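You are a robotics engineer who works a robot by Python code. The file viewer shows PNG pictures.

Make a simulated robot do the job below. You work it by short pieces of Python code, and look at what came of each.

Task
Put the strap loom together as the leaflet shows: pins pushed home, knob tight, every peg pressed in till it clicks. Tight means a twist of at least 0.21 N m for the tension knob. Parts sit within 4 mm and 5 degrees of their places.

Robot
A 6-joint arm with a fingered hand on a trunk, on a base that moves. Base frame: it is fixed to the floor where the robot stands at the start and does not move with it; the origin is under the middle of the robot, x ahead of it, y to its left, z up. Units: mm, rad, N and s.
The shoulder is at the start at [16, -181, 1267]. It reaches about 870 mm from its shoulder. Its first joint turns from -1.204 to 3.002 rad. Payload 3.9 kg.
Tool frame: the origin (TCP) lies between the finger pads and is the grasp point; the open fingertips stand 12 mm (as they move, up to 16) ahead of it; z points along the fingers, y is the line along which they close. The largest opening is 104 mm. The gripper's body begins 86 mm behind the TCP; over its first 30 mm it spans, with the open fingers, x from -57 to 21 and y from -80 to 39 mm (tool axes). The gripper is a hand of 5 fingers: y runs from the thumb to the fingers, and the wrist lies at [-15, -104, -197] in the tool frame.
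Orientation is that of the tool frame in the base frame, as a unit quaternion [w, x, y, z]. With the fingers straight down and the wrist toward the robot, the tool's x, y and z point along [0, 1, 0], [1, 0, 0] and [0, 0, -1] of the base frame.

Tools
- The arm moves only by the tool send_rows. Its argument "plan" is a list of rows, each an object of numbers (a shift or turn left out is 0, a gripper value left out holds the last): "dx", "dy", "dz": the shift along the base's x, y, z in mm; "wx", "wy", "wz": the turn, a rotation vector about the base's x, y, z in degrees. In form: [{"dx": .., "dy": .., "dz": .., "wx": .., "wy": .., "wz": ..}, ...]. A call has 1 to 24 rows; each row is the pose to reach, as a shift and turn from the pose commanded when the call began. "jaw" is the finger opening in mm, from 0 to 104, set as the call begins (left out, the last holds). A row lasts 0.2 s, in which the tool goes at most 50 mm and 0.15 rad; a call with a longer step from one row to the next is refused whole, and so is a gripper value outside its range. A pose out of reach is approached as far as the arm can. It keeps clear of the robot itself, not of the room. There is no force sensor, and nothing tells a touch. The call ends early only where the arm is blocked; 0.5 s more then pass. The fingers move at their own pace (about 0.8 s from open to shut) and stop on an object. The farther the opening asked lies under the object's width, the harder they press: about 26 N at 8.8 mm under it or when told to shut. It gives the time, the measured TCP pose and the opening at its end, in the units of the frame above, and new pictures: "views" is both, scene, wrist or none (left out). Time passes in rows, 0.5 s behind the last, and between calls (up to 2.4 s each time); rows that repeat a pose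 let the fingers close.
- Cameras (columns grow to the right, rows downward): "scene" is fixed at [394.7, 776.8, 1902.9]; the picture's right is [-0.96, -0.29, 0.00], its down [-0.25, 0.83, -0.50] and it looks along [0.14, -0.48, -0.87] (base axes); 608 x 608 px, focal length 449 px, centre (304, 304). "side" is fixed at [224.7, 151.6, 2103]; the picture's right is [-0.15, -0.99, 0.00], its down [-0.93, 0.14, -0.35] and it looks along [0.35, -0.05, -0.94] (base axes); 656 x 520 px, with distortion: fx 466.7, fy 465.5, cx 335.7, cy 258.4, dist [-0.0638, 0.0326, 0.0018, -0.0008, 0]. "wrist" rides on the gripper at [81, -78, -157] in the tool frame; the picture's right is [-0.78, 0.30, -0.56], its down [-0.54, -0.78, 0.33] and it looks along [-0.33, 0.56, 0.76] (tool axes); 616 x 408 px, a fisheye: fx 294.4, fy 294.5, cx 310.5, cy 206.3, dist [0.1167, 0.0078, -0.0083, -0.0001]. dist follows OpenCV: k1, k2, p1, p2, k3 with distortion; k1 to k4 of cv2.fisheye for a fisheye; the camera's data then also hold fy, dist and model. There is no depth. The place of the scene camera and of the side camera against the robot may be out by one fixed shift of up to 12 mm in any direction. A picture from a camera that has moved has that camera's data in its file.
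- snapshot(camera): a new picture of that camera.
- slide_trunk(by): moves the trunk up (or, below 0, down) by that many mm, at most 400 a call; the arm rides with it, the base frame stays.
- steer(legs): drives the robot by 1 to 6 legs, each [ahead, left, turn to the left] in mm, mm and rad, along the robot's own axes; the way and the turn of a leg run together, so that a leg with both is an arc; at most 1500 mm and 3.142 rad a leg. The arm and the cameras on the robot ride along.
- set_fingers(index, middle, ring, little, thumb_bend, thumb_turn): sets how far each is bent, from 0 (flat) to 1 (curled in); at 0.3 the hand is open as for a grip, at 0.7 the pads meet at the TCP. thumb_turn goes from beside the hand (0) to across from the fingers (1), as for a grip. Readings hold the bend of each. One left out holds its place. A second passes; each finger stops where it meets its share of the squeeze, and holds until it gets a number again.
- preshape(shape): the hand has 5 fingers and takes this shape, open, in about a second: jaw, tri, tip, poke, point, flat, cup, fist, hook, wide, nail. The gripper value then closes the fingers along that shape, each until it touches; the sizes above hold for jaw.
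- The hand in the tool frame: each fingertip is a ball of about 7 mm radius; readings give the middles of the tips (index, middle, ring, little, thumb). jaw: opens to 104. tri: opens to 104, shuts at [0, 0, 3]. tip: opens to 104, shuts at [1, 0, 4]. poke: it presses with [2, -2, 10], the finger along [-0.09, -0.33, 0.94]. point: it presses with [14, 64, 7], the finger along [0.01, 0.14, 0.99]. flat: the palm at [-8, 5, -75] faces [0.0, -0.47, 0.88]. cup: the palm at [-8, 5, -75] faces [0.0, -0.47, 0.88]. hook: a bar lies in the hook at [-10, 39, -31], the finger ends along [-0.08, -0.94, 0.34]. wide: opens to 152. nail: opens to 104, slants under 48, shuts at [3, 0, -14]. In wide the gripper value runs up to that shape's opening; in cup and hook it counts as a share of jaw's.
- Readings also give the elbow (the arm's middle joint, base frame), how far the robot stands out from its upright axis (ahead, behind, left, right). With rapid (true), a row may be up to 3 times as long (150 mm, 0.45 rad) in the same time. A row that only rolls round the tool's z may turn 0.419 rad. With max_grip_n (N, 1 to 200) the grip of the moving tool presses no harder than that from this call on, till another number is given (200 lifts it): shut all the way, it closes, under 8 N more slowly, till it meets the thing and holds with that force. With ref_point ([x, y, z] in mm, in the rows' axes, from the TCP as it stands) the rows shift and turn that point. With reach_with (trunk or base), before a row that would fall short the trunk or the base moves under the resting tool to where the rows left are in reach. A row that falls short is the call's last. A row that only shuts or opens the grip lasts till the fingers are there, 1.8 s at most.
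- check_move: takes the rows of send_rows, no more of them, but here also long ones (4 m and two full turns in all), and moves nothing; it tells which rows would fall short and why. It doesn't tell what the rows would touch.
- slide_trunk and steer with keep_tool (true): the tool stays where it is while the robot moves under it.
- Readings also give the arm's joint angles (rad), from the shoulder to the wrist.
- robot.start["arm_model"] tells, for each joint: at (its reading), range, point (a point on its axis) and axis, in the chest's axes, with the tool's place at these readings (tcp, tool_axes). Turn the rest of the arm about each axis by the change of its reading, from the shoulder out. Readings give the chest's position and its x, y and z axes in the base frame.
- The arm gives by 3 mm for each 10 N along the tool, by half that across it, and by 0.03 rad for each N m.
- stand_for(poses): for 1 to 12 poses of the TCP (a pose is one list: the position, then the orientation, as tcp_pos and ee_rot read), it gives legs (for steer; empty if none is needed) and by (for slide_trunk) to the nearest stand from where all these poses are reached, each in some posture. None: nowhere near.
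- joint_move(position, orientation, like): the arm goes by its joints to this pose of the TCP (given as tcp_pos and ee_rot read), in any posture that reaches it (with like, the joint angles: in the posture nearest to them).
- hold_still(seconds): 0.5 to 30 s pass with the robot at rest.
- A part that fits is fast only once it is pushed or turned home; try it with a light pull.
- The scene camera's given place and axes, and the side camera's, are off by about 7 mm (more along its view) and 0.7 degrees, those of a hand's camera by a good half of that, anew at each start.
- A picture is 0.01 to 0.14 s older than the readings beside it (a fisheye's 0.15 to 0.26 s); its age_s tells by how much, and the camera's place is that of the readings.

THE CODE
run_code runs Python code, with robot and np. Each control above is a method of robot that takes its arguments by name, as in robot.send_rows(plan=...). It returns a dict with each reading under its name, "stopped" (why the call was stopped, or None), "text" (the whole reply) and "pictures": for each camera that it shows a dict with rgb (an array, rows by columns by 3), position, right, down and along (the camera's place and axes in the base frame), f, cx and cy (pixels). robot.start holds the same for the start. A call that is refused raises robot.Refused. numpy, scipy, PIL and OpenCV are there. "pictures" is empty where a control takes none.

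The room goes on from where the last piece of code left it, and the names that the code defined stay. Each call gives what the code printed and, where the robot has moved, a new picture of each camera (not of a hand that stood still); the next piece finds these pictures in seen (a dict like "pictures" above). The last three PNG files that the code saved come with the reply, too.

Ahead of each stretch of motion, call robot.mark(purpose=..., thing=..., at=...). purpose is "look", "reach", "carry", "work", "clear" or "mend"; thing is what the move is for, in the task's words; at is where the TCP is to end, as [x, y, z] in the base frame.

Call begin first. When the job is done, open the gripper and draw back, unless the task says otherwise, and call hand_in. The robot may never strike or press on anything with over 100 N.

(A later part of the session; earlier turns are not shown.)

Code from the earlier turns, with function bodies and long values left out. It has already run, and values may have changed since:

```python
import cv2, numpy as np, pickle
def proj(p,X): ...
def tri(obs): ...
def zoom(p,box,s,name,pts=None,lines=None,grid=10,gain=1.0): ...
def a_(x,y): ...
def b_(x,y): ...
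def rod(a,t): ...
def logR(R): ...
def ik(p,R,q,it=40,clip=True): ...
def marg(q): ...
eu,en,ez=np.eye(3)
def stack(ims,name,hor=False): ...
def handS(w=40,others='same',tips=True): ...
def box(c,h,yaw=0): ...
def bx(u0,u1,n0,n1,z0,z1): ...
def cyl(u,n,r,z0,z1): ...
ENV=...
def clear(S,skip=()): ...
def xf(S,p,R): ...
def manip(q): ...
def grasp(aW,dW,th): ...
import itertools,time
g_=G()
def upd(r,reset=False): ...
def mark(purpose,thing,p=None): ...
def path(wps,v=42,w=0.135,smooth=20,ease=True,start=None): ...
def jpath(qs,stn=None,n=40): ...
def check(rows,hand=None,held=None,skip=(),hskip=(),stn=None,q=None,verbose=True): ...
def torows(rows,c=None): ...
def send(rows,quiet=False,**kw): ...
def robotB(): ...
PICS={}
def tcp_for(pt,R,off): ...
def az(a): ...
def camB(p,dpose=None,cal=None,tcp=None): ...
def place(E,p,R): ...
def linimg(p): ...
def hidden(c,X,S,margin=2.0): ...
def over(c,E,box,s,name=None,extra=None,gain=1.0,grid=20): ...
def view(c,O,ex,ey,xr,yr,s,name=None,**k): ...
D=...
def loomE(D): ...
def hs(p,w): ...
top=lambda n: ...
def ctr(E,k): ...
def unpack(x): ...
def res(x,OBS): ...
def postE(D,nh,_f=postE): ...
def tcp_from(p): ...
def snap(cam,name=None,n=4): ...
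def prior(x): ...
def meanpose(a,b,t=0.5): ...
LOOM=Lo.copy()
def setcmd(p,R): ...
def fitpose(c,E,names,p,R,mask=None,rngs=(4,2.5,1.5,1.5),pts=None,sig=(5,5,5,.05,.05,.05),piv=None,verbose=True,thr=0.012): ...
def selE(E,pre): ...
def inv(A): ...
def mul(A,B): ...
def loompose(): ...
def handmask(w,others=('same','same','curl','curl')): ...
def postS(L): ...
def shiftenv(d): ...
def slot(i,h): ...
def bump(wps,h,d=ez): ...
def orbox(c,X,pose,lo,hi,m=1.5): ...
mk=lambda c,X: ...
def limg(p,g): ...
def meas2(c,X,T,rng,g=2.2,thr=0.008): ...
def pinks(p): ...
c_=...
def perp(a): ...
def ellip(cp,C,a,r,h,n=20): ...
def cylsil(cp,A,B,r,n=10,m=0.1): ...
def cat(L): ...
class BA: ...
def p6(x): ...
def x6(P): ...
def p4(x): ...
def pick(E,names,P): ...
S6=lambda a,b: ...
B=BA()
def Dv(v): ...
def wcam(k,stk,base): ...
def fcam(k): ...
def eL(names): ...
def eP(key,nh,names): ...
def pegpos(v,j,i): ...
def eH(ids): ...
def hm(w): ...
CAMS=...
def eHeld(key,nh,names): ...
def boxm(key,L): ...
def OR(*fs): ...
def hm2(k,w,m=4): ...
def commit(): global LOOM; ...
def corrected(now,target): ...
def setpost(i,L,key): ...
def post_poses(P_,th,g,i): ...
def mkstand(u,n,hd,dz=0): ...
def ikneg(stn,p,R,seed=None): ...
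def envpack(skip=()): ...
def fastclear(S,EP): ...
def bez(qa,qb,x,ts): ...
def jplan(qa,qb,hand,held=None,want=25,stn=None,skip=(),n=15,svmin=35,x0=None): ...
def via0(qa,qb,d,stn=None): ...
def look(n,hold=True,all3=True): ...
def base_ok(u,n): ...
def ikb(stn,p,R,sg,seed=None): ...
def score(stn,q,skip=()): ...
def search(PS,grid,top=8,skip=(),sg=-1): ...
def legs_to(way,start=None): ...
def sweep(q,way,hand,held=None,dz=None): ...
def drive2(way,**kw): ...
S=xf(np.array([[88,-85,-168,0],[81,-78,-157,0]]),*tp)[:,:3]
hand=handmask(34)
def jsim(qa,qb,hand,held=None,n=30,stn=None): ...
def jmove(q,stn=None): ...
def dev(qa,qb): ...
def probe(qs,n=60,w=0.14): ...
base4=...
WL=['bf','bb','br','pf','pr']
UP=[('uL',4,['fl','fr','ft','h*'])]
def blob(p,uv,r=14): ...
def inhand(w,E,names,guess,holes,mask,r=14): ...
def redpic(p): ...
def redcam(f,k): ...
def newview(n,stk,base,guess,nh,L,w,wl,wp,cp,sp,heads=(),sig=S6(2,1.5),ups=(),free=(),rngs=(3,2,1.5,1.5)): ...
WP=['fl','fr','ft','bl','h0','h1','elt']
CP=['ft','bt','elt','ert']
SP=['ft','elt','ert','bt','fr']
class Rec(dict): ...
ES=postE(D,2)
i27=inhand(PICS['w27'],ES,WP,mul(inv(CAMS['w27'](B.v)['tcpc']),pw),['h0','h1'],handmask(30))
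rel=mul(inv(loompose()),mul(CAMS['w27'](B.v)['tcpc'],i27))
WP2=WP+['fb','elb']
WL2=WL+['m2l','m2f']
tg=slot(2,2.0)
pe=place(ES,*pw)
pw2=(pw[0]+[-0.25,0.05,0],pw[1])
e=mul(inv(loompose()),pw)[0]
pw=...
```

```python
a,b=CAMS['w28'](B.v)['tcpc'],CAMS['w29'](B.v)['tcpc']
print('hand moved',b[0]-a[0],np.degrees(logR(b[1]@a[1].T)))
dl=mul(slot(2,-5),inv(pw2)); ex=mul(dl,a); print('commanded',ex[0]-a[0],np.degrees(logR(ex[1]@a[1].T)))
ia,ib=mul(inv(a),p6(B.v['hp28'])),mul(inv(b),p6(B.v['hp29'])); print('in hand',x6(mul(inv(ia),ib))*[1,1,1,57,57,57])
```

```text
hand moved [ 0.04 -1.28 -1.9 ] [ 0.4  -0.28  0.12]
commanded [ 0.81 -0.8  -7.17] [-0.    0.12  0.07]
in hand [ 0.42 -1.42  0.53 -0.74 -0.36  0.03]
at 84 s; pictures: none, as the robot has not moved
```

```python
p0,R0=g_.cmd
mark('mend','short post',p0)
send([(p0+np.array(d),R0) for d in([-0.3,0.3,4.8],[-0.6,1.2,4.5],[-1.0,1.2,4.0],[-0.6,0.7,3.0],[-0.6,0.7,1.0])]); look(30)
pw=newview(30,'st4',base4,slot(2,-2),2,169,30,WL,WP,CP,SP,ups=UP,sig=S6(3,1.5),rngs=(4,3,2,1.5))
zoom(PICS['w30'],(350,305,405,355),9,'a.png',gain=1.6);
```

```text
t=85.6 tcp=[377.5 836.1 944.2] err=[ 2.6 -2.2  2.7] [ 0.3  -0.44 -0.04]deg open=29.5 q=[ 0.24  0.51  1.52  2.32  1.04 -0.37] stop=None
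w30L:25/0.10 w30l:25/0.06 w30x:29/0.19 w30P:39/0.22 w30Q:30/0.39 c30P:22/0.11 s30P:36/0.12
dw30 [ 1.1   0.15 -0.52 -0.08  0.06 -0.04] +- [0.06 0.15 0.09 0.07 0.04 0.07]
hp30 [375.98 841.45 847.9   -0.44  -0.42   0.35] +- [0.4  0.7  0.17 0.28 0.17 0.45]
post in loom [100.78  -0.95   0.95] [-0.44 -0.41 -0.21]
at 86 s; pictures: scene, wrist, side, a.png
```

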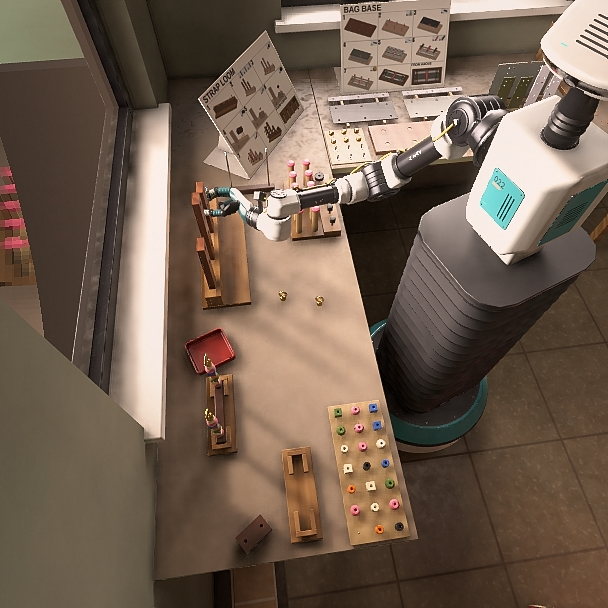

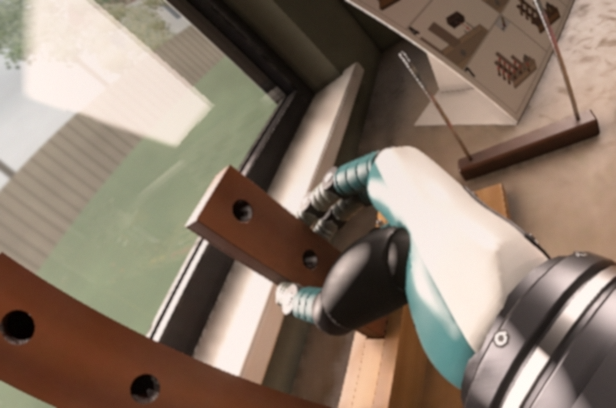

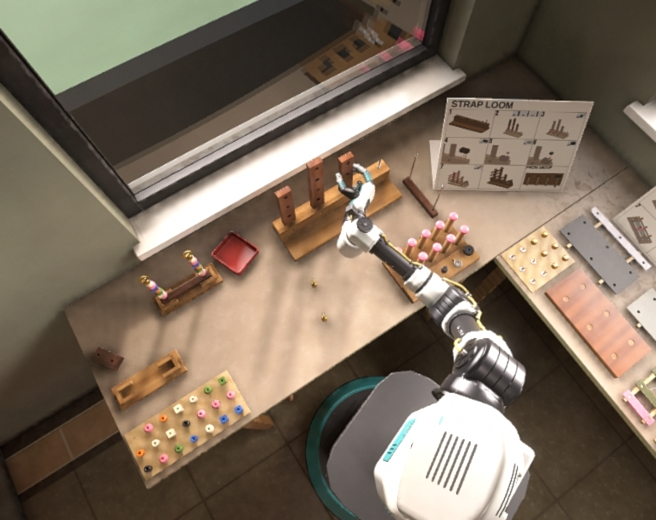

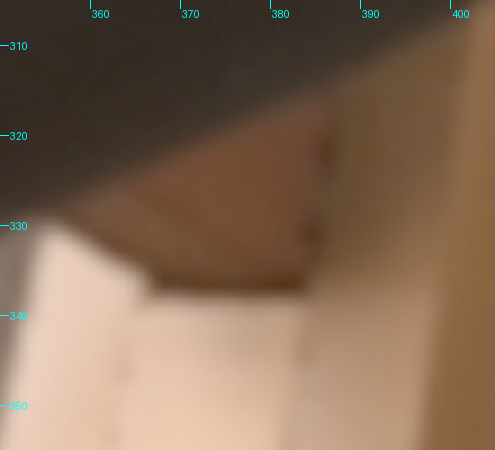

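```python
p0,R0=g_.cmd
send([(p0+[-0.2,-0.1,6.2],R0)]); look(31)
pw=newview(31,'st4',base4,slot(2,2),2,169,30,WL,WP,CP,SP,ups=UP,sig=S6(3,1.5),rngs=(4,3,2,1.5))
stack([zoom(PICS[k],(358,312,398,347),10,None,gain=1.6) for k in('w28','w30','w31')],'a.png',True)
```

```text
t=86.8 tcp=[378.1 837.9 945.9] err=[ 3.4 -0.2 -1.8] [ 0.26 -0.19 -0.12]deg open=29.7 q=[ 0.24  0.52  1.52  2.33  1.05 -0.38] stop=None
w31L:25/0.17 w31l:24/0.10 w31x:29/0.12 w31P:41/0.25 w31Q:28/0.52 c31P:22/0.11 s31P:36/0.10
dw31 [ 0.8  -0.04  0.03 -0.1   0.02 -0.01] +- [0.06 0.15 0.09 0.07 0.04 0.07]
hp31 [374.81 841.44 849.67  -0.32   0.12   0.35] +- [0.47 0.85 0.17 0.33 0.19 0.45]
post in loom [99.62 -0.95  2.72] [-0.32  0.13 -0.21]
at 87 s; pictures: scene, wrist, side, a.png
```

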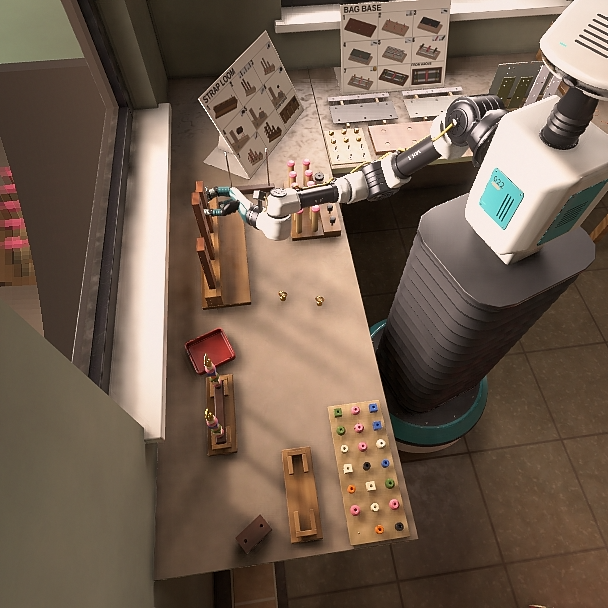

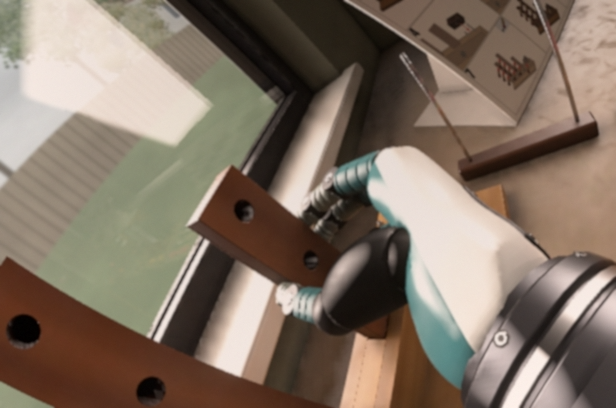

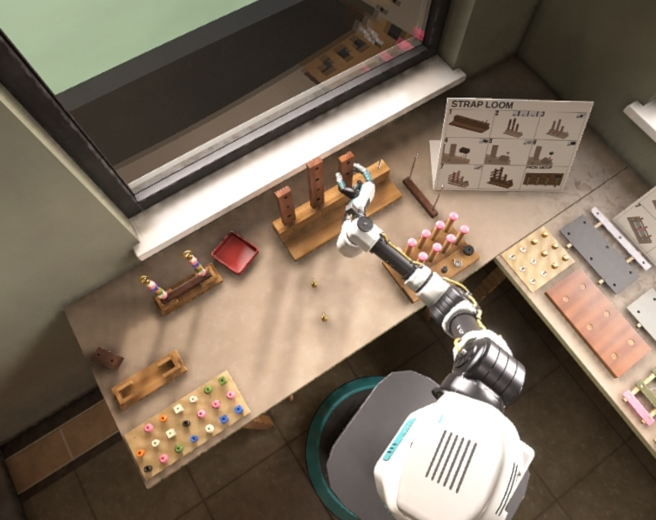

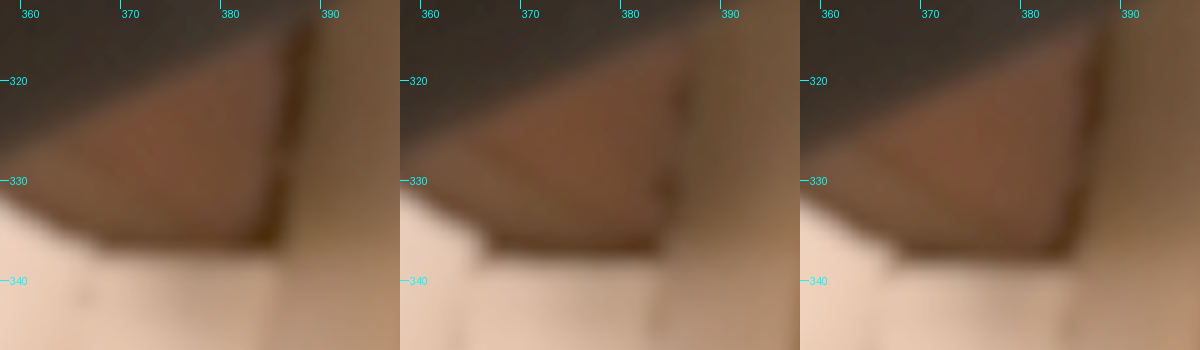

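```python
p0,R0=g_.cmd
send([(p0+[0,0.45,-h],R0) for h in(0.3,1.3,2.6,4,5.5)]); look(32)
pw=newview(32,'st4',base4,slot(2,-2),2,169,30,WL,WP,CP,SP,ups=UP,sig=S6(3,1.5),rngs=(4,3,2,1.5))
zoom(PICS['w32'],(358,312,398,347),10,'a.png',gain=1.6)
e=mul(inv(loompose()),pw)[0]
if e[2]<-1.5:
    rows=[corrected(pw,slot(2,h)) for h in(-8,-20,-32,-42,-48,-51.5)]
    c=check(rows,hand); mark('work','short post',rows[-1][0])
    send(rows); look(33)
    pw=newview(33,'st4',base4,slot(2,-49),2,169,30,WL,WP,CP,SP,ups=[('uL',4,['fl','fr','h*'])],sig=S6(3,1.5),rngs=(4,3,2,1.5))
```

```text
t=88.6 tcp=[377.4 837.2 941.3] err=[ 2.8 -1.5 -0.9] [ 0.15 -0.33 -0.12]deg open=29.7 q=[ 0.25  0.51  1.51  2.32  1.04 -0.37] stop=None
w32L:24/0.13 w32l:24/0.05 w32x:26/0.20 w32P:40/0.26 w32Q:29/0.42 c32P:21/0.17 s32P:36/0.14
dw32 [ 1.    0.64 -0.38 -0.06  0.02 -0.02] +- [0.06 0.16 0.1  0.07 0.04 0.07]
hp32 [375.23 842.92 844.66  -0.22  -0.05   0.37] +- [0.45 0.76 0.17 0.3  0.19 0.46]
post in loom [100.05   0.53  -2.29] [-0.22 -0.05 -0.19]
rows=6 ikerr=0.0 marg=0.55 sv=67..76 dq=0.04 arm=(45.1, 'pgh00', 5) hand=(6.4, 'beam', 82, 5) held=(1000000000.0,) qend=[ 0.27  0.44  1.35  2.18  0.95 -0.23]
t=90.7 tcp=[377.5 837.5 894.5] err=[ 2.7 -0.2  1.6] [ 0.24 -0.09 -0.01]deg open=29.7 q=[ 0.26  0.44  1.36  2.18  0.95 -0.23] stop=None
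w33L:34/0.17 w33l:25/0.12 w33x:27/0.13 w33P:36/0.33 w33Q:29/0.29 c33P:12/0.17 s33P:34/0.08
dw33 [ 0.75  0.45  0.4  -0.07  0.05  0.05] +- [0.06 0.13 0.08 0.08 0.03 0.06]
hp33 [375.78 843.44 798.09   0.42  -0.23   0.2 ] +- [0.55 0.72 0.18 0.31 0.23 0.54]
post in loom [100.6    1.05 -48.86] [ 0.42 -0.23 -0.36]
at 91 s; pictures: scene, wrist, side, a.png
```

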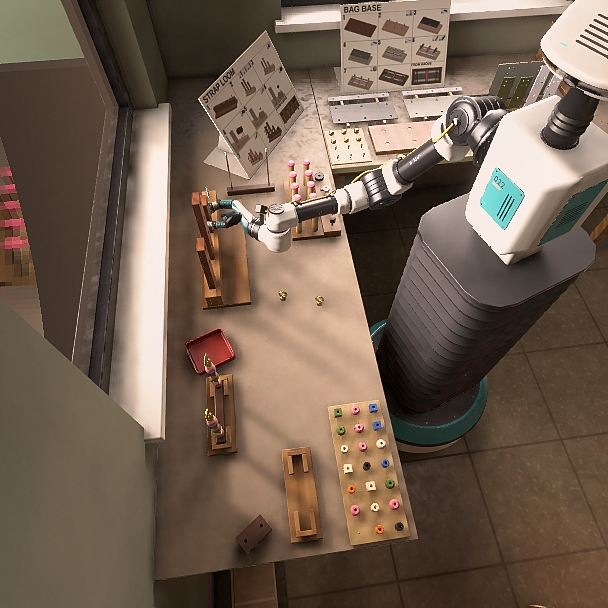

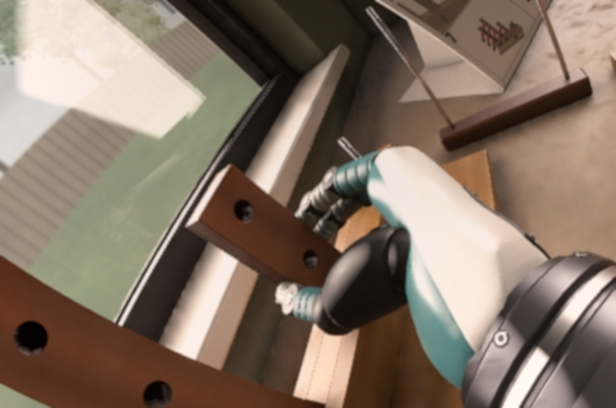

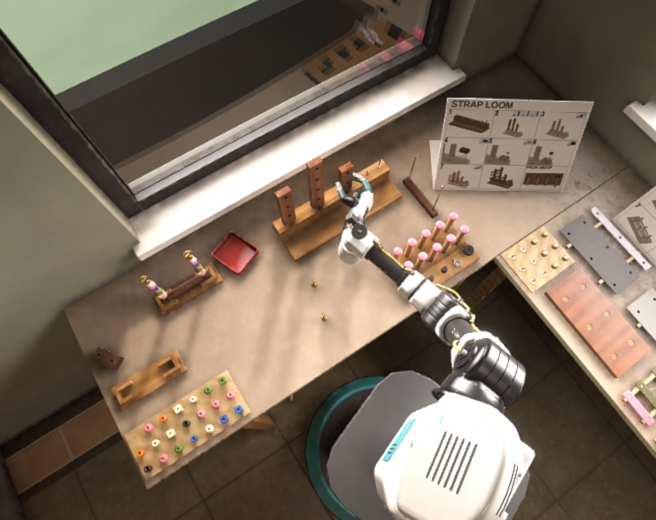

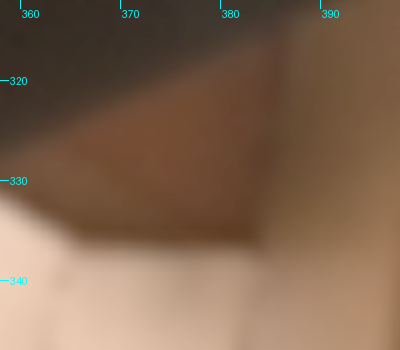

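```python
setpost(2,169,'upS'); B.par('uS',x6(slot(2,-49)),S6(0.5,0.4)); ZT=LOOM[2]+D['tz']
c0,s0,w0=camB(PICS['c0']),camB(PICS['s0']),CAMS['w0'](B.v)
RK=p4(B.v['rack']); print(RK[0])
pn=RK[0][1]-55
stack([view(c0,[374,0,0],-en,ez,(-pn-30,-pn+30),(795,855),8,gain=1.5),view(w0,[0,pn,0],eu,ez,(345,405),(795,855),8,gain=1.5),view(s0,[0,0,838],eu,en,(345,405),(pn-30,pn+30),8,gain=1.5)],'a.png',True)
for k,(a,b,c) in {'pin1':((864,812),(993,543),(593,722)),'pin2':((941,760),(975,465),(737,750)),'pin3':((1016,710),(958,388),(871,776)),'washer':((1089,678),(948,347),(975,824)),'knob':((1148,602),(906,263),(1098,807))}.items():
    print(k,tri([(s0,a_(*a)),(c0,b_(*b)),(w0,c_(*c))]))
c=camB(PICS['c21']); T_=CAMS['w21'](B.v)['tcpc']
S=xf(handmask(36),*T_)
stack([zoom(PICS['c21'],(195,195,265,255),9,None,pts=proj(c,S[-25:,:3]),gain=1.3),zoom(PICS['s21'],(295,170,365,230),9,None,pts=proj(camB(PICS['s21']),S[-25:,:3]),gain=1.0)],'b.png',True)
```

```text
[373.95 523.2  894.27]
Traceback (most recent call last):
  File "code87", line 8, in <module>
    print(k,tri([(s0,a_(*a)),(c0,b_(*b)),(w0,c_(*c))]))
                                             ~~^^^^
TypeError: 'numpy.ndarray' object is not callable
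at 91 s; pictures: a.png
```

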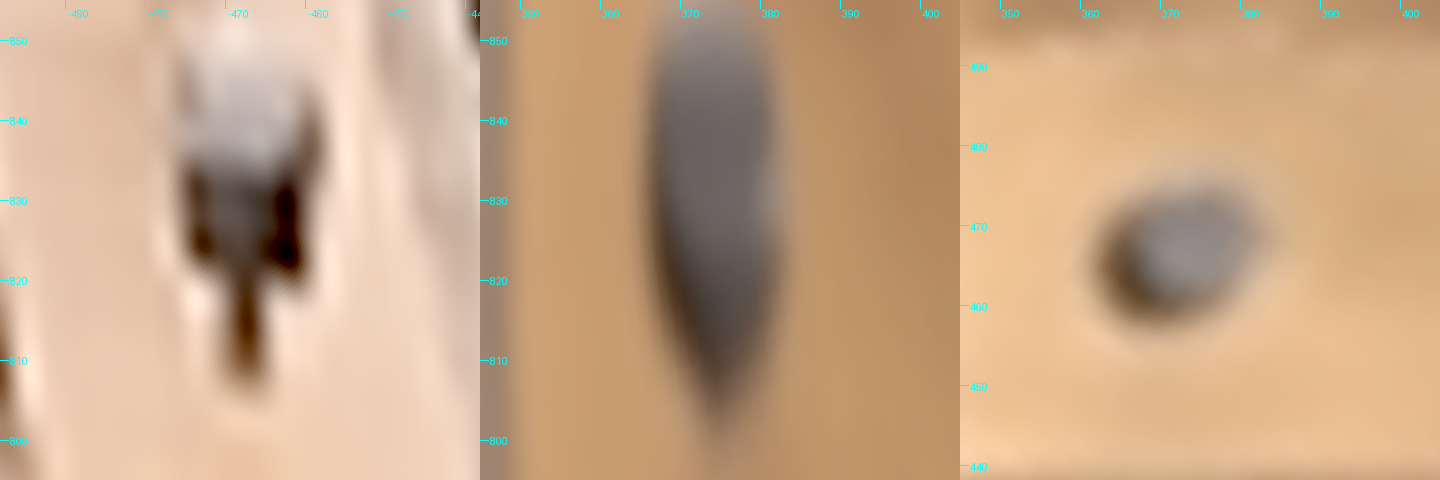

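```python
def c_(x,y): return (10+x/4-0.5,0+y/4-0.5)
for k,(a,b,c) in {'pin1':((864,812),(993,543),(593,722)),'pin2':((941,760),(975,465),(737,750)),'pin3':((1016,710),(958,388),(871,776)),'washer':((1089,678),(948,347),(975,824)),'knob':((1148,602),(906,263),(1098,807))}.items():
    print(k,tri([(s0,a_(*a)),(c0,b_(*b)),(w0,c_(*c))])[0])
# environment on the refined numbers
def rackpt(u,n,z): P_=p4(B.v['rack']); return np.r_[(P_[0]+P_[1]@np.array([u,n,0.]))[:2],z]
def lp(u,n,z): return mul(loompose(),(np.array([u,n,z],float),np.eye(3)))[0]
for i in range(5):
    for j in range(2):
        c=rackpt(50*i,50*j,0); ENV['peg%d%d'%(j,i)]=cyl(c[0],c[1],8.5,793,890); ENV['pgh%d%d'%(j,i)]=cyl(c[0],c[1],12,888,901)
for i in range(3): c=rackpt(50*i,-56,0); ENV['pin%d'%(i+1)]=cyl(c[0],c[1],8,811,842)
ENV['rack']=box(rackpt(100,-54,796),[127,27,15],0.5); ENV['rackb']=box(rackpt(100,24,787),[127,51,8],0.5)
ENV['plate']=box(lp(55,-33,-58),[199.3,66,8.2],LOOM[3]); ENV['beam']=box(lp(55,0,-25),[199.3,22.1,25],LOOM[3]); ENV['table']=bx(-519,1300,415,1000,400,ZT)
TIPO=np.array([1.,0,4]); TIPS=('same','curl','curl','curl')
LN=loompose()[1]@en; LU=loompose()[1]@eu
def pin_pick(i,th,phi): R=grasp(-ez,az(phi),th); return tcp_for(rackpt(50*i,-56,836),R,TIPO),R
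def pin_ins(i,th,rho,d):
    R=grasp(LN,rod(LN,np.radians(rho))@-ez,th); return tcp_for(lp(100*(i-1),-22.1-d,-23.8),R,TIPO),R
for th in(30,35,40,45):
    print(th,'pick',[(phi,min(clear(xf(handmask(28,TIPS),*pin_pick(i,th,phi)),['pin%d'%(k+1) for k in range(i+1)]) for i in range(3))) for phi in(30,45,60,75,90)])
    print(th,'ins',[(rho,clear(xf(handmask(16,TIPS)[:-2],*pin_ins(1,th,rho,8)))) for rho in(-40,-20,0,20,40)])
print(pin_ins(1,40,20,8)[1])
```

```text
pin1 [373.35 467.36 840.82]
pin2 [423.49 468.04 840.47]
pin3 [473.18 468.4  841.1 ]
washer [524.53 465.3  819.3 ]
knob [575.47 479.88 828.59]
30 pick [(30, (5.1, 'pgh00', 81)), (45, (3.8, 'pgh00', 83)), (60, (5.3, 'pgh00', 83)), (75, (10.8, 'pgh00', 83)), (90, (11.7, 'pin2', 32))]
30 ins [(-40, (-24.9, 'ring1', 0)), (-20, (0.9, 'plate', 89)), (0, (-6.6, 'plate', 83)), (20, (-12.7, 'plate', 83)), (40, (-15.2, 'plate', 83))]
35 pick [(30, (6.9, 'pgh00', 82)), (45, (6.1, 'pgh00', 83)), (60, (8.8, 'pgh00', 83)), (75, (14.5, 'pgh00', 83)), (90, (11.7, 'pin2', 32))]
35 ins [(-40, (-31.4, 'ring1', 0)), (-20, (2.2, 'beam', 47)), (0, (-2.4, 'plate', 83)), (20, (-8.8, 'plate', 83)), (40, (-12.0, 'plate', 83))]
40 pick [(30, (8.6, 'pgh00', 83)), (45, (9.2, 'pgh00', 83)), (60, (12.9, 'pgh00', 83)), (75, (14.8, 'rack', 91)), (90, (11.8, 'pin2', 32))]
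40 ins [(-40, (-20.1, 'ring1', 0)), (-20, (1.6, 'beam', 47)), (0, (1.6, 'beam', 47)), (20, (-4.7, 'plate', 83)), (40, (-8.7, 'plate', 83))]
45 pick [(30, (10.7, 'pgh00', 83)), (45, (12.8, 'pgh00', 83)), (60, (14.5, 'rack', 91)), (75, (14.5, 'rack', 91)), (90, (12.0, 'pin2', 32))]
45 ins [(-40, (-10.0, 'ring1', 1)), (-20, (1.0, 'beam', 47)), (0, (1.0, 'beam', 47)), (20, (-0.5, 'plate', 83)), (40, (-5.3, 'plate', 83))]
[[ 0.26  0.94 -0.23]
 [ 0.65  0.01  0.76]
 [ 0.72 -0.34 -0.6 ]]
at 91 s; pictures: none, as the robot has not moved
```

```python
for phi,sg in((45,-1),(35,1)):
    PS={'p0':pin_pick(0,40,phi),'p2':pin_pick(2,40,phi),'i0':pin_ins(0,40,-5,8),'i2':pin_ins(2,40,-5,8),'i2h':pin_ins(2,40,-5,60)}
    PS['p0u']=(PS['p0'][0]+[0,0,60],PS['p0'][1])
    print(phi,sg); t0=time.time()
    o=search(PS,itertools.product((-60,10,80,160),(30,120),(-10,5,20,35),(-160,-80,0)),6,sg=sg); print(time.time()-t0)
    if o[0][0]>0: print(np.array(o[0][3]))
```

```text
45 -1
22.67677664756775
35 1
0.12 (10, 120, -10, -80) [0.27 0.33 0.12 1.39 1.08 0.46] [ 0.68 -0.37  1.03  1.98  1.01 -1.09] 58
18.822473526000977
[[-1.07  2.08  2.2  -0.54 -0.87  1.48]
 [-0.83  1.62  2.   -0.49 -0.42  1.06]
 [ 0.68 -0.37  1.03  1.98  1.01 -1.09]
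 [ 0.72  0.04  1.04  2.44  0.87 -1.28]
 [ 0.52  0.07  1.35  2.54  0.96 -1.37]
 [-0.81  1.8   2.38 -0.26 -0.8   0.98]]
at 91 s; pictures: none, as the robot has not moved
```

```python
for s_ in((80,120,20,0),(0,60,10,0),(0,60,10,-120),(-80,100,0,-120),(100,0,0,-150)):
    stn=mkstand(*s_); print(s_)
    for nm,P_ in(('p45',pin_pick(1,40,45)),('p75',pin_pick(1,40,75)),('i0',pin_ins(0,40,0,8)),('i2',pin_ins(2,40,0,8))):
        print('  ',nm,[(q.round(1).tolist(),round(manip(q))) for q in stn.iks(*P_)])
```

```text
(80, 120, 20, 0)
   p45 []
   p75 []
   i0 [([0.5, -0.1, 0.9, -1.1, -1.1, 2.7], -68), ([0.5, 0.1, 1.3, 2.3, 1.2, -0.8], 81)]
   i2 [([0.3, 0.3, 1.1, -0.8, -1.0, 2.5], -72), ([0.3, 0.5, 1.3, 2.7, 1.1, -0.8], 93)]
(0, 60, 10, 0)
   p45 []
   p75 []
   i0 [([0.8, 0.0, 0.7, 2.2, 1.0, -0.7], 37)]
   i2 [([0.8, 0.4, 0.6, 2.5, 0.7, -0.9], 37)]
(0, 60, 10, -120)
   p45 []
   p75 []
   i0 [([0.8, -0.1, 0.8, -1.0, -1.1, 2.4], -69), ([0.7, 0.1, 1.2, 2.4, 1.2, -1.1], 84)]
   i2 [([0.7, 0.3, 0.9, -0.6, -0.9, 2.2], -68), ([0.7, 0.5, 1.1, 2.8, 1.0, -1.2], 92)]
(-80, 100, 0, -120)
   p45 []
   p75 []
   i0 [([0.7, 0.0, 1.3, 2.5, 1.2, -1.3], 90), ([0.7, -0.1, 1.0, -1.0, -1.0, 2.2], -71)]
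   i2 [([0.8, 0.2, 0.8, -0.6, -0.8, 2.0], -61)]
(100, 0, 0, -150)
   p45 [([0.0, 0.5, 2.3, 0.4, -1.3, -0.7], -49), ([0.0, 1.1, 2.1, -2.4, 1.0, 2.6], 56), ([-0.8, 2.0, 2.2, -0.3, -0.6, 1.2], 49)]
   p75 [([-0.1, 1.1, 2.2, 1.2, -0.8, -1.0], -32), ([-0.0, 1.1, 1.8, -1.6, 0.8, 1.6], 45)]
   i0 []
   i2 []
at 91 s; pictures: none, as the robot has not moved
```

```python
rng_=np.random.default_rng(0)
def ikall(stn,p,R,n=40):
    out=[]; pl_,Rl=stn.loc(p,R)
    for i in range(n):
        q,e=ik(pl_,Rl,rng_.uniform([-1,-0.3,0.6,-2.8,-1.8,-3],[1.2,1.8,2.4,2.8,1.8,3]),35,clip=False); q=(q+np.pi)%(2*np.pi)-np.pi
        if e<0.1 and marg(q)>-0.25 and not any(np.abs(q-o).max()<0.05 for o in out): out.append(q)
    return out
for s_ in((80,120,20,0),(0,60,10,0),(0,60,10,-120),(-80,100,0,-120),(-80,100,-15,-120),(50,60,-10,-120)):
    stn=mkstand(*s_); print(s_)
    for nm,P_ in(('p30',pin_pick(1,40,30)),('p45',pin_pick(1,40,45)),('p75',pin_pick(1,40,75))):
        print('  ',nm,[(q.round(1).tolist(),round(manip(q))) for q in ikall(stn,*P_)])
```

```text
(80, 120, 20, 0)
   p30 []
   p45 []
   p75 []
(0, 60, 10, 0)
   p30 [([-1.1, 1.6, 1.9, -0.7, -0.7, 1.5], 20), ([-0.8, 1.1, 1.9, -0.5, -0.6, 0.8], -15), ([-0.9, 1.7, 2.1, 2.9, 0.8, -2.0], 12), ([-1.1, 1.9, 2.1, 2.8, 0.9, -1.6], -13)]
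   p45 []
   p75 []
(0, 60, 10, -120)
   p30 []
   p45 []
   p75 []
(-80, 100, 0, -120)
   p30 []
   p45 []
   p75 []
(-80, 100, -15, -120)
   p30 [([-0.8, 2.0, 1.9, -0.6, -0.4, 1.5], 27), ([-0.0, 1.1, 1.8, -2.2, 0.7, 2.4], 56), ([-0.0, 0.8, 2.1, 0.5, -1.0, -0.6], -54), ([-0.8, 2.4, 2.1, 2.8, 0.6, -1.5], -69)]
   p45 [([-0.7, 2.2, 2.0, 2.5, 0.3, -1.5], -44), ([-0.1, 1.1, 1.7, -1.7, 0.6, 1.8], 47), ([-0.1, 1.0, 2.1, 0.9, -0.8, -0.8], -45), ([-0.8, 2.1, 1.7, -1.9, -0.2, 2.8], 24)]
   p75 [([-0.9, 1.9, 1.7, 0.4, 0.6, -0.1], -45), ([-0.9, 2.3, 1.4, -2.5, -0.7, -3.1], 66), ([0.1, 1.1, 1.8, 1.8, -1.0, -1.8], -50), ([0.1, 1.0, 1.4, -1.3, 1.2, 1.0], 61)]
(50, 60, -10, -120)
   p30 [([0.1, 0.2, 2.2, 0.1, -1.4, -0.8], -63), ([0.1, 0.8, 2.1, -2.6, 1.1, 2.6], 68), ([-0.9, 2.3, 2.2, -0.3, -0.8, 1.6], 76)]
   p45 [([-0.9, 2.1, 2.0, -0.7, -0.5, 1.6], 42), ([-0.0, 0.5, 2.3, 0.5, -1.2, -0.9], -54), ([-0.0, 1.0, 2.0, -2.3, 0.9, 2.3], 64), ([-0.9, 2.7, 2.3, 2.8, 0.8, -1.3], -66)]
   p75 [([-0.0, 1.0, 2.1, 1.3, -1.0, -1.3], -50), ([0.0, 1.0, 1.7, -1.6, 1.0, 1.4], 63), ([-0.8, 2.3, 1.8, -2.1, -0.5, 2.9], 51), ([-0.8, 2.2, 2.1, 1.7, 0.3, -1.1], -23)]
at 91 s; pictures: none, as the robot has not moved
```

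```python
def search2(PS,SD,grid,top=8,sg=-1,skip=()):
    out=[]
    for s_ in grid:
        stn=mkstand(*s_); sc=[]; qs=[]
        for k,P_ in PS.items():
            q,e=stn.ik(*P_,SD[k],it=30)
            if e>0.1 or manip(q)*sg<0: sc=[-1]; break
            sc.append(score(stn,q,skip)); qs.append(q)
        out.append((min(sc),s_,sc,qs))
    out.sort(key=lambda t:-t[0])
    for o in out[:top]:
        if o[0]>-1: print(round(o[0],2),o[1],np.array(o[2]),o[3][int(np.argmin(o[2]))],round(manip(o[3][int(np.argmin(o[2]))])))
    return out
for phi in(30,45):
    PS={'p0':pin_pick(0,40,phi),'i0':pin_ins(0,40,0,8),'i2':pin_ins(2,40,0,8),'p2':pin_pick(2,40,phi)}; PS['p0u']=(PS['p0'][0]+[0,0,55],PS['p0'][1])
    sp=np.array([0.1,0.6,2.1,0.4,-1.2,-0.7]); si=np.array([0.8,0.1,0.9,-0.8,-1.0,2.2]); SD={'p0':sp,'p2':sp,'p0u':sp,'i0':si,'i2':si}
    print(phi); o=search2(PS,SD,itertools.product((-180,-120,-60,0),(60,95,125),(-16,-10,-4,2),(-300,-240,-180,-120)),8)
```

```text
30
0.26 (-120, 125, -16, -120) [0.88 0.26 0.49 0.81 0.36] [ 0.76 -0.32  0.76 -1.1  -0.84  2.19] -58
0.15 (-120, 95, -16, -240) [0.67 0.15 0.63 0.61 0.6 ] [ 0.97 -0.36  0.79 -0.95 -1.02  1.99] -68
0.11 (-120, 95, -16, -300) [0.6  0.11 0.85 0.55 0.67] [ 1.05 -0.37  0.84 -0.9  -1.12  1.9 ] -74
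0.02 (0, 60, -10, -180) [0.6  0.02 0.7  0.76 0.45] [ 1.08 -0.4   0.33 -1.21 -0.98  2.48] -32
45
at 91 s; pictures: none, as the robot has not moved
```

```python
phi=32
PS={'p0':pin_pick(0,40,phi),'p2':pin_pick(2,40,phi),'i0':pin_ins(0,40,0,8),'i1':pin_ins(1,40,0,8),'i2':pin_ins(2,40,0,8)}; PS['p0u']=(PS['p0'][0]+[0,0,55],PS['p0'][1])
SD={k:(sp if k[0]=='p' else si) for k in PS}; print(list(PS))
for u_,n_,dz in((-140,122,-160),(-140,122,-220),(-90,90,-200),(-170,122,-200),(-40,60,-200)):
    print(u_,n_,dz)
    for hd in(-20,-15,-10,-5,0,5):
        stn=mkstand(u_,n_,hd,dz); r=[]
        for k,P_ in PS.items():
            q,e=stn.ik(*P_,SD[k]); r.append(score(stn,q) if e<0.1 and manip(q)<0 else -1)
        print('   ',hd,np.array(r))
```

```text
['p0', 'p2', 'i0', 'i1', 'i2', 'p0u']
-140 122 -160
    -20 [ 1.01  1.16  0.12  0.54 -1.    0.77]
    -15 [-1.   -1.    0.36  0.62  0.72 -1.  ]
    -10 [-1.   -1.    0.62  0.56  1.07 -1.  ]
    -5 [-1.   -1.    0.9   0.33  1.3  -1.  ]
    0 [-1.   -1.    0.69  0.16  1.47 -1.  ]
    5 [-1.   -1.    0.43  0.11  1.38 -1.  ]
-140 122 -220
    -20 [0.75 0.89 0.02 0.46 0.7  0.63]
    -15 [-1.   -1.    0.28  0.18  1.13 -1.  ]
    -10 [-1.   -1.    0.37 -0.07  1.32 -1.  ]
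    -5 [-1.   -1.   -0.01 -0.29  0.88 -1.  ]
    0 [-1.   -1.   -0.43 -0.48  0.46 -1.  ]
    5 [-1.   -1.   -0.8  -0.5   0.27 -1.  ]
-90 90 -200
    -20 [ 1.02  1.24 -1.    0.41 -1.    0.91]
    -15 [0.79 0.62 0.1  0.52 0.64 0.63]
    -10 [-1.   -1.    0.34  0.48  1.06 -1.  ]
    -5 [-1.   -1.    0.61  0.21  1.32 -1.  ]
    0 [-1.   -1.    0.57  0.01  1.13 -1.  ]
    5 [-1.   -1.    0.24 -0.1   0.83 -1.  ]
-170 122 -200
    -20 [ 0.83  1.06  0.23  0.7  -1.    0.65]
    -15 [-1.   -1.    0.49  0.5   0.7  -1.  ]
    -10 [-1.   -1.    0.7   0.23  1.13 -1.  ]
    -5 [-1.   -1.    0.35 -0.01  1.39 -1.  ]
    0 [-1.  -1.   0.  -0.2  1.2 -1. ]
    5 [-1.   -1.   -0.3  -0.26  0.99 -1.  ]
-40 60 -200
    -20 [ 1.12  1.4  -1.   -1.   -1.    0.7 ]
    -15 [ 0.87  1.09 -1.    0.25 -1.    0.76]
    -10 [0.63 0.26 0.17 0.37 0.62 0.49]
    -5 [-1.   -1.    0.4   0.45  1.04 -1.  ]
    0 [-1.   -1.    0.66  0.41  1.3  -1.  ]
    5 [-1.   -1.    0.67  0.24  1.12 -1.  ]
at 91 s; pictures: none, as the robot has not moved
```

```python
w1c=CAMS['w1'](B.v)
r1=tri([(s0,a_(296,797)),(c0,b_(668,1060)),(w0,c_(102,262)),(w1c,(196,306))]); r1t=tri([(s0,a_(293,765)),(c0,b_(668,1015)),(w0,c_(104,197)),(w1c,(205.5,302))])
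r2=tri([(s0,a_(353,980)),(c0,b_(905,1092)),(w1c,(123,344))]); print(r1,r1t,r2,sep='\n')
ENV['ring1']=cyl(r1[0][0],r1[0][1],13,779,r1t[0][2]+3); ENV['ring2']=cyl(r2[0][0],r2[0][1],13,779,r1t[0][2]+3)
for th,rho,phi in((45,0,32),(45,12,32)):
    PS={'p0':pin_pick(0,th,phi),'p2':pin_pick(2,th,phi),'i0':pin_ins(0,th,rho,8),'i1':pin_ins(1,th,rho,8),'i2':pin_ins(2,th,rho,8)}; PS['p0u']=(PS['p0'][0]+[0,0,55],PS['p0'][1])
    print(th,rho,list(PS),clear(xf(handmask(16,TIPS)[:-2],*PS['i1']),['beam']))
    for u_,n_,dz in((-140,122,-130),(-140,122,-180),(-200,122,-150)):
        print(u_,n_,dz)
        for hd in(-24,-20,-16,-12,-6):
            stn=mkstand(u_,n_,hd,dz); r=[]
            for k,P_ in PS.items():
                q,e=stn.ik(*P_,SD[k]); r.append(score(stn,q) if e<0.1 and manip(q)<0 else -1)
            print('   ',hd,np.array(r))
```

```text
(array([139.58, 648.34, 786.29]), [array([ 0.1, -0.2]), array([0.2, 0.1]), array([ 0.2, -0.1]), array([-0.3, -0.2])])
(array([141.86, 651.7 , 821.18]), [array([0.2, 0.6]), array([-1.5,  0. ]), array([-0.8, -0.7]), array([-0.9,  2.3])])
(array([110.07, 545.31, 788.13]), [array([0. , 0.4]), array([ 0.3, -0.2]), array([ 1.2, -1. ])])
45 0 ['p0', 'p2', 'i0', 'i1', 'i2', 'p0u'] (6.4, 'plate', 83)
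-140 122 -130
    -24 [ 1.38  1.51 -1.    0.   -1.    1.17]
    -20 [ 1.18  1.32  0.16  0.72 -1.    0.89]
    -16 [ 0.78  0.73  0.34  0.91 -1.   -1.  ]
    -12 [-1.   -1.    0.54  1.12  0.57 -1.  ]
    -6 [-1.   -1.    0.86  1.4   1.09 -1.  ]
-140 122 -180
    -24 [ 1.19  1.39 -1.    0.46 -1.    1.02]
    -20 [ 0.91  1.03  0.08  0.66 -1.    0.67]
    -16 [-1.   -1.    0.27  0.87  0.62 -1.  ]
    -12 [-1.   -1.    0.48  1.1   1.02 -1.  ]
    -6 [-1.   -1.    0.82  0.75  1.38 -1.  ]
-200 122 -150
    -24 [ 1.4   1.55  0.28 -1.   -1.    1.21]
    -20 [ 1.12  1.34  0.46  0.32 -1.    0.79]
    -16 [ 0.28  0.81  0.66  0.84 -1.   -1.  ]
    -12 [-1.   -1.    0.87  1.12 -1.   -1.  ]
    -6 [-1.   -1.    1.23  1.4   0.54 -1.  ]
45 12 ['p0', 'p2', 'i0', 'i1', 'i2', 'p0u'] (2.1, 'plate', 83)
-140 122 -130
    -24 [ 1.38  1.51  0.05 -1.   -1.    1.17]
    -20 [ 1.18  1.32  0.23  0.78 -1.    0.89]
    -16 [ 0.78  0.73  0.43  1.01 -1.   -1.  ]
    -12 [-1.   -1.    0.64  1.24  0.29 -1.  ]
    -6 [-1.   -1.    0.98  1.62  1.11 -1.  ]
-140 122 -180
    -24 [ 1.19  1.39 -1.    0.56 -1.    1.02]
    -20 [ 0.91  1.03  0.17  0.76 -1.    0.67]
    -16 [-1.   -1.    0.38  0.99  0.13 -1.  ]
    -12 [-1.   -1.    0.6   1.23  0.89 -1.  ]
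    -6 [-1.   -1.    0.96  1.18  1.38 -1.  ]
-200 122 -150
    -24 [ 1.4   1.55  0.36 -1.   -1.    1.21]
    -20 [ 1.12  1.34  0.55 -1.   -1.    0.79]
    -16 [ 0.28  0.81  0.77  0.78 -1.   -1.  ]
    -12 [-1.   -1.    0.99  1.18 -1.   -1.  ]
    -6 [-1.   -1.    1.37  1.56 -1.   -1.  ]
at 91 s; pictures: none, as the robot has not moved
```

```python
TH,PHI,RHO=45,32,0
NS=(-140,120,-21); new=mkstand(*NS,-140)
P_=pin_pick(0,TH,PHI); pre=(P_[0]+[0,0,45],P_[1]); qt=new.ik(*pre,sp)[0]; print(qt,manip(qt),g_.stn.fk(qt)[0])
p0,R0=g_.cmd; p0=p0+[0,0,2.5]
back=(p0+[0,-45,12],R0); back2=(p0+[-10,-110,90],R0); qa=g_.stn.ik(*back2,g_.q)[0]; print(qa,manip(qa))
print(jsim(qa,qt,handmask(54)),dev(qa,qt))
way=[(-30,118,0),NS]; print(sweep(qt,way,handmask(54)))
rows=path([back,back2],start=(p0,R0),smooth=12); check(rows[1:],handmask(54))
print([g_.stn.fk(qa+(qt-qa)*t)[0].round(0).tolist() for t in np.linspace(0,1,7)])
```

```text
[ 0.11  0.73  2.19  0.61 -1.16 -0.75] -49.88553019824918 [ 234.84  718.64 1024.21]
[-0.07  0.67  2.02  2.45  1.35 -0.38] 78.20812966200306
(59.0, 'upL', np.float64(0.21)) (np.float64(153.0), np.float64(0.0))
((83.1, 'upM'), 125)
rows=4 ikerr=0.0 marg=0.41 sv=78..83 dq=0.28 arm=(58.8, 'pgh10', 0) hand=(38.9, 'upS', 90, 0) held=(1000000000.0,) qend=[-0.07  0.67  2.02  2.45  1.35 -0.38]
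[[365.0, 728.0, 985.0], [295.0, 761.0, 1086.0], [210.0, 752.0, 1144.0], [140.0, 729.0, 1143.0], [116.0, 716.0, 1099.0], [150.0, 717.0, 1048.0], [235.0, 719.0, 1024.0]]
at 91 s; pictures: none, as the robot has not moved
```

```python
def cross(qs,hand,held=None,go=True,minc=20,w=0.145):
    """rows along a joint path (may pass the wrist's dead spot), tested by check_move before each call"""
    dlt=g_.cmd[0]-g_.stn.fk(g_.q)[0]
    rows=path([(p+dlt,R) for p,R in jpath([g_.q]+qs,n=50)],smooth=0,w=w,v=47)
    c=check([(p-dlt,R) for p,R in rows],hand,held); sv=c['sv']; print(sv.round(0))
    if not go or min(c['arm'][0],c['hand'][0],c['held'][0])<minc: return False
    ic=int(np.argmax(np.sign(sv)!=np.sign(sv[0]))); cut=24 if (ic<20 or ic>27) else ic-5
    for part in(rows[:cut],rows[cut:]):
        if not part: continue
        t=robot.check_move(plan=torows(part[:24]))['text']
        if not t.startswith('every'): print(t[:250]); return False
        send(part)
    return True
mark('clear','short post',back2[0])
send([(p0,R0)],jaw=54,quiet=True); send(rows)
mark('reach','pin',P_[0])
try: jmove(qt); okj=True
except robot.Refused as e: print(e); okj=False
print(qt,manip(g_.q))
```

```text
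t=94.0 tcp=[367.  726.3 983.1] err=[ 2.3 -1.5 -2.3] [ 0.08 -0.05 -0.01]deg open=54.6 q=[-0.08  0.67  2.03  2.44  1.36 -0.38] stop=None
t=98.5 tcp=[ 236.6  719.2 1023.6] err=[ 0.8 -0.1 -0.2] [-0.2   0.24  0.11]deg open=54.5 q=[ 0.12  0.72  2.2   0.61 -1.18 -0.75] stop=None
[ 0.11  0.73  2.19  0.61 -1.16 -0.75] -49.21981741589062
at 99 s; pictures: scene, wrist, side
```

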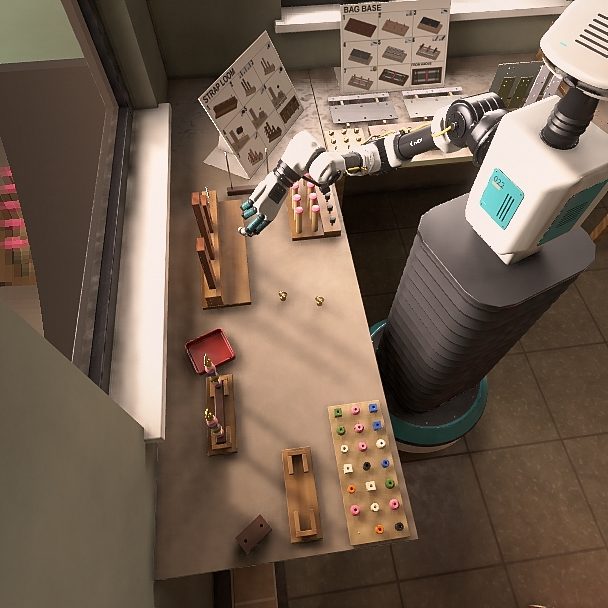

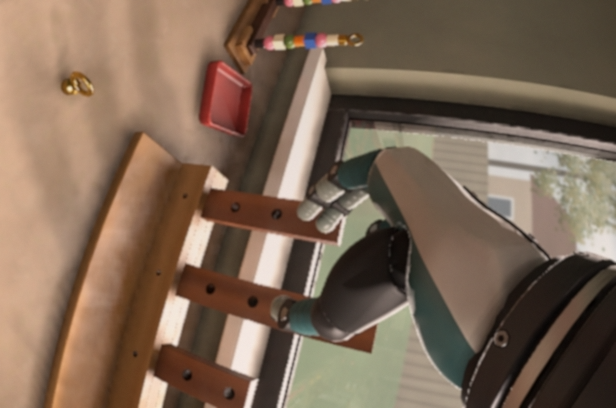

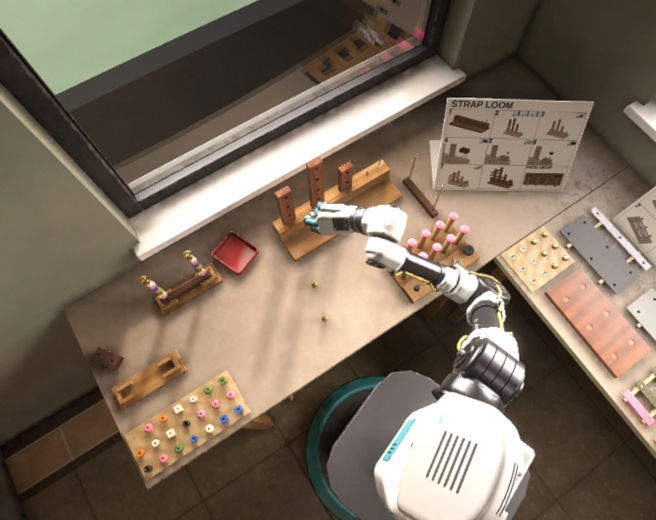

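```python
r=upd(robot.preshape(shape='tip')); print(r['fingertips'],r['bend'],r['opening'])
w34=look(34,hold=False)
drive2(way); base5=robotB()[:2]
w35=look(35,hold=False)
```

```text
[[0.3, 59.2, 2.2], [-9.0, -3.1, -42.6], [-24.5, -7.4, -54.7], [-36.2, -7.2, -62.1], [0.0, -58.2, 1.6]] [0.3, 0.9, 0.95, 0.96, 0.33, 0.98] 98.8
t=102.5 tcp=[ 368.9  463.2 1023.7] err=[0. 0. 0.] [0. 0. 0.]deg open=99.1 q=[ 0.12  0.72  2.2   0.61 -1.18 -0.75] stop=None
robot [-140.8  117.4  -21.3]
at 103 s; pictures: scene, wrist, side
```

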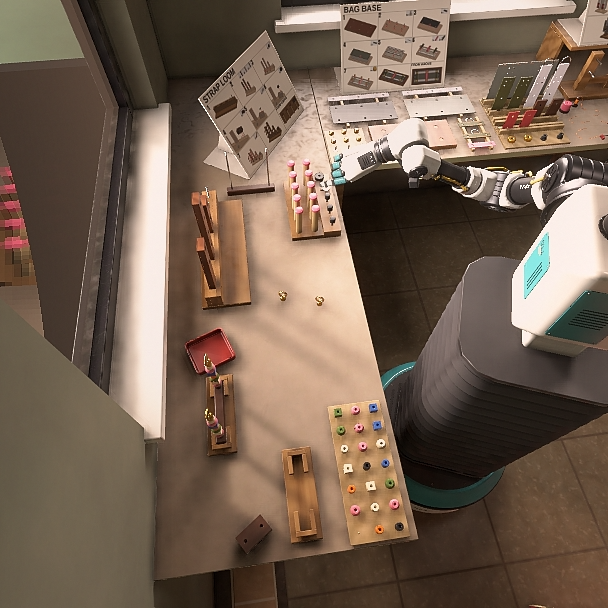

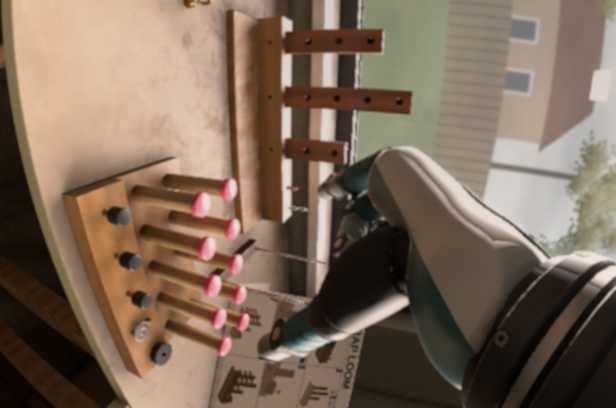

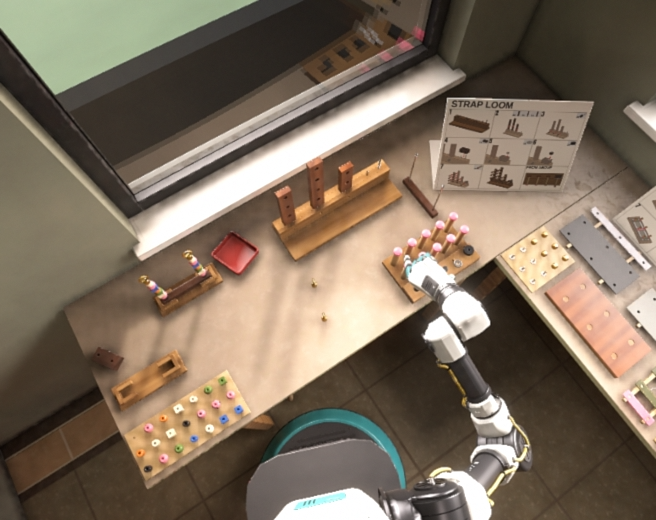

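```python
def hm(w,oth=None): return lambda v,c,X:hidden(c,X,xf(handS(w,list(oth or HOTH)),*c['tcpc']),3)
HOTH=TIPS
def upmask(*keys): return [boxm(k,{'uM':224,'uL':279,'uS':169}[k]) for k in keys]
low=lambda v,c,X:X[:,2]<v['loom'][2]+1.5
B.par('st5',np.zeros(4),[2.5,2.5,1,.1]); CAMS['w35']=wcam('w35','st5',base5); CAMS['w34']=wcam('w34','st4',base4)
for k in('w34','w35'):
    B.add(k+'L',CAMS[k],eL(['bf','bl','pf','pl']+(['h*'] if k=='w34' else [])),OR(hm(100),*upmask('uM','uL','uS')))
    for uk,nh in(('uM',3),('uL',4),('uS',2)):
        B.add(k+uk[1].lower(),CAMS[k],eHeld(uk,nh,['fl','fr','ft']),OR(hm(100),low)); B.add(k+{'L':'x','M':'y','S':'z'}[uk[1]],redcam(CAMS[k],k),eHeld(uk,nh,['h*']),hm(100))
B.add('w35H',CAMS['w35'],eH([(0,0),(0,1),(1,0),(1,1),(0,3),(0,4),(1,3)]),hm(100),w=0.6)
n34=[o['name'] for o in B.obs if o['name'][:3]=='w34']; n35=[o['name'] for o in B.obs if o['name'][:3]=='w35']
B.solve(['dw34','uS'],only=n34,rngs=(3,2,1.5)); B.solve(['st5','dw35'],only=n35,rngs=(4,3,2,1.5)); B.pr('dw34','uS','st5','dw35')
B.draw(n35,(50,0,420,390),3,'a.png',gain=1.2)
zoom(w35,(90,190,190,380),6.5,'b.png',gain=1.4);
```

```text
w34L:120/0.19 w34m:38/0.17 w34y:48/0.15 w34l:40/0.13 w34x:32/0.12 w34s:27/0.29 w34z:32/0.18
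w35L:114/0.14 w35m:52/0.29 w35y:42/0.18 w35l:66/0.14 w35x:61/0.30 w35s:32/0.58 w35z:28/0.16 w35H:84/0.29
dw34 [ 0.    0.99  0.39  0.09 -0.01 -0.01] +- 
uS [375.23 842.43 798.01  -0.15   0.06   0.67] +- 
st5 [-1.46 -0.77  0.01 -0.05] +- [0.95 0.92 0.62 0.07]
dw35 [-0.11 -0.06  0.01  0.24  0.09 -0.06] +- [0.68 0.68 0.58 0.05 0.04 0.08]
at 103 s; pictures: a.png, b.png
```

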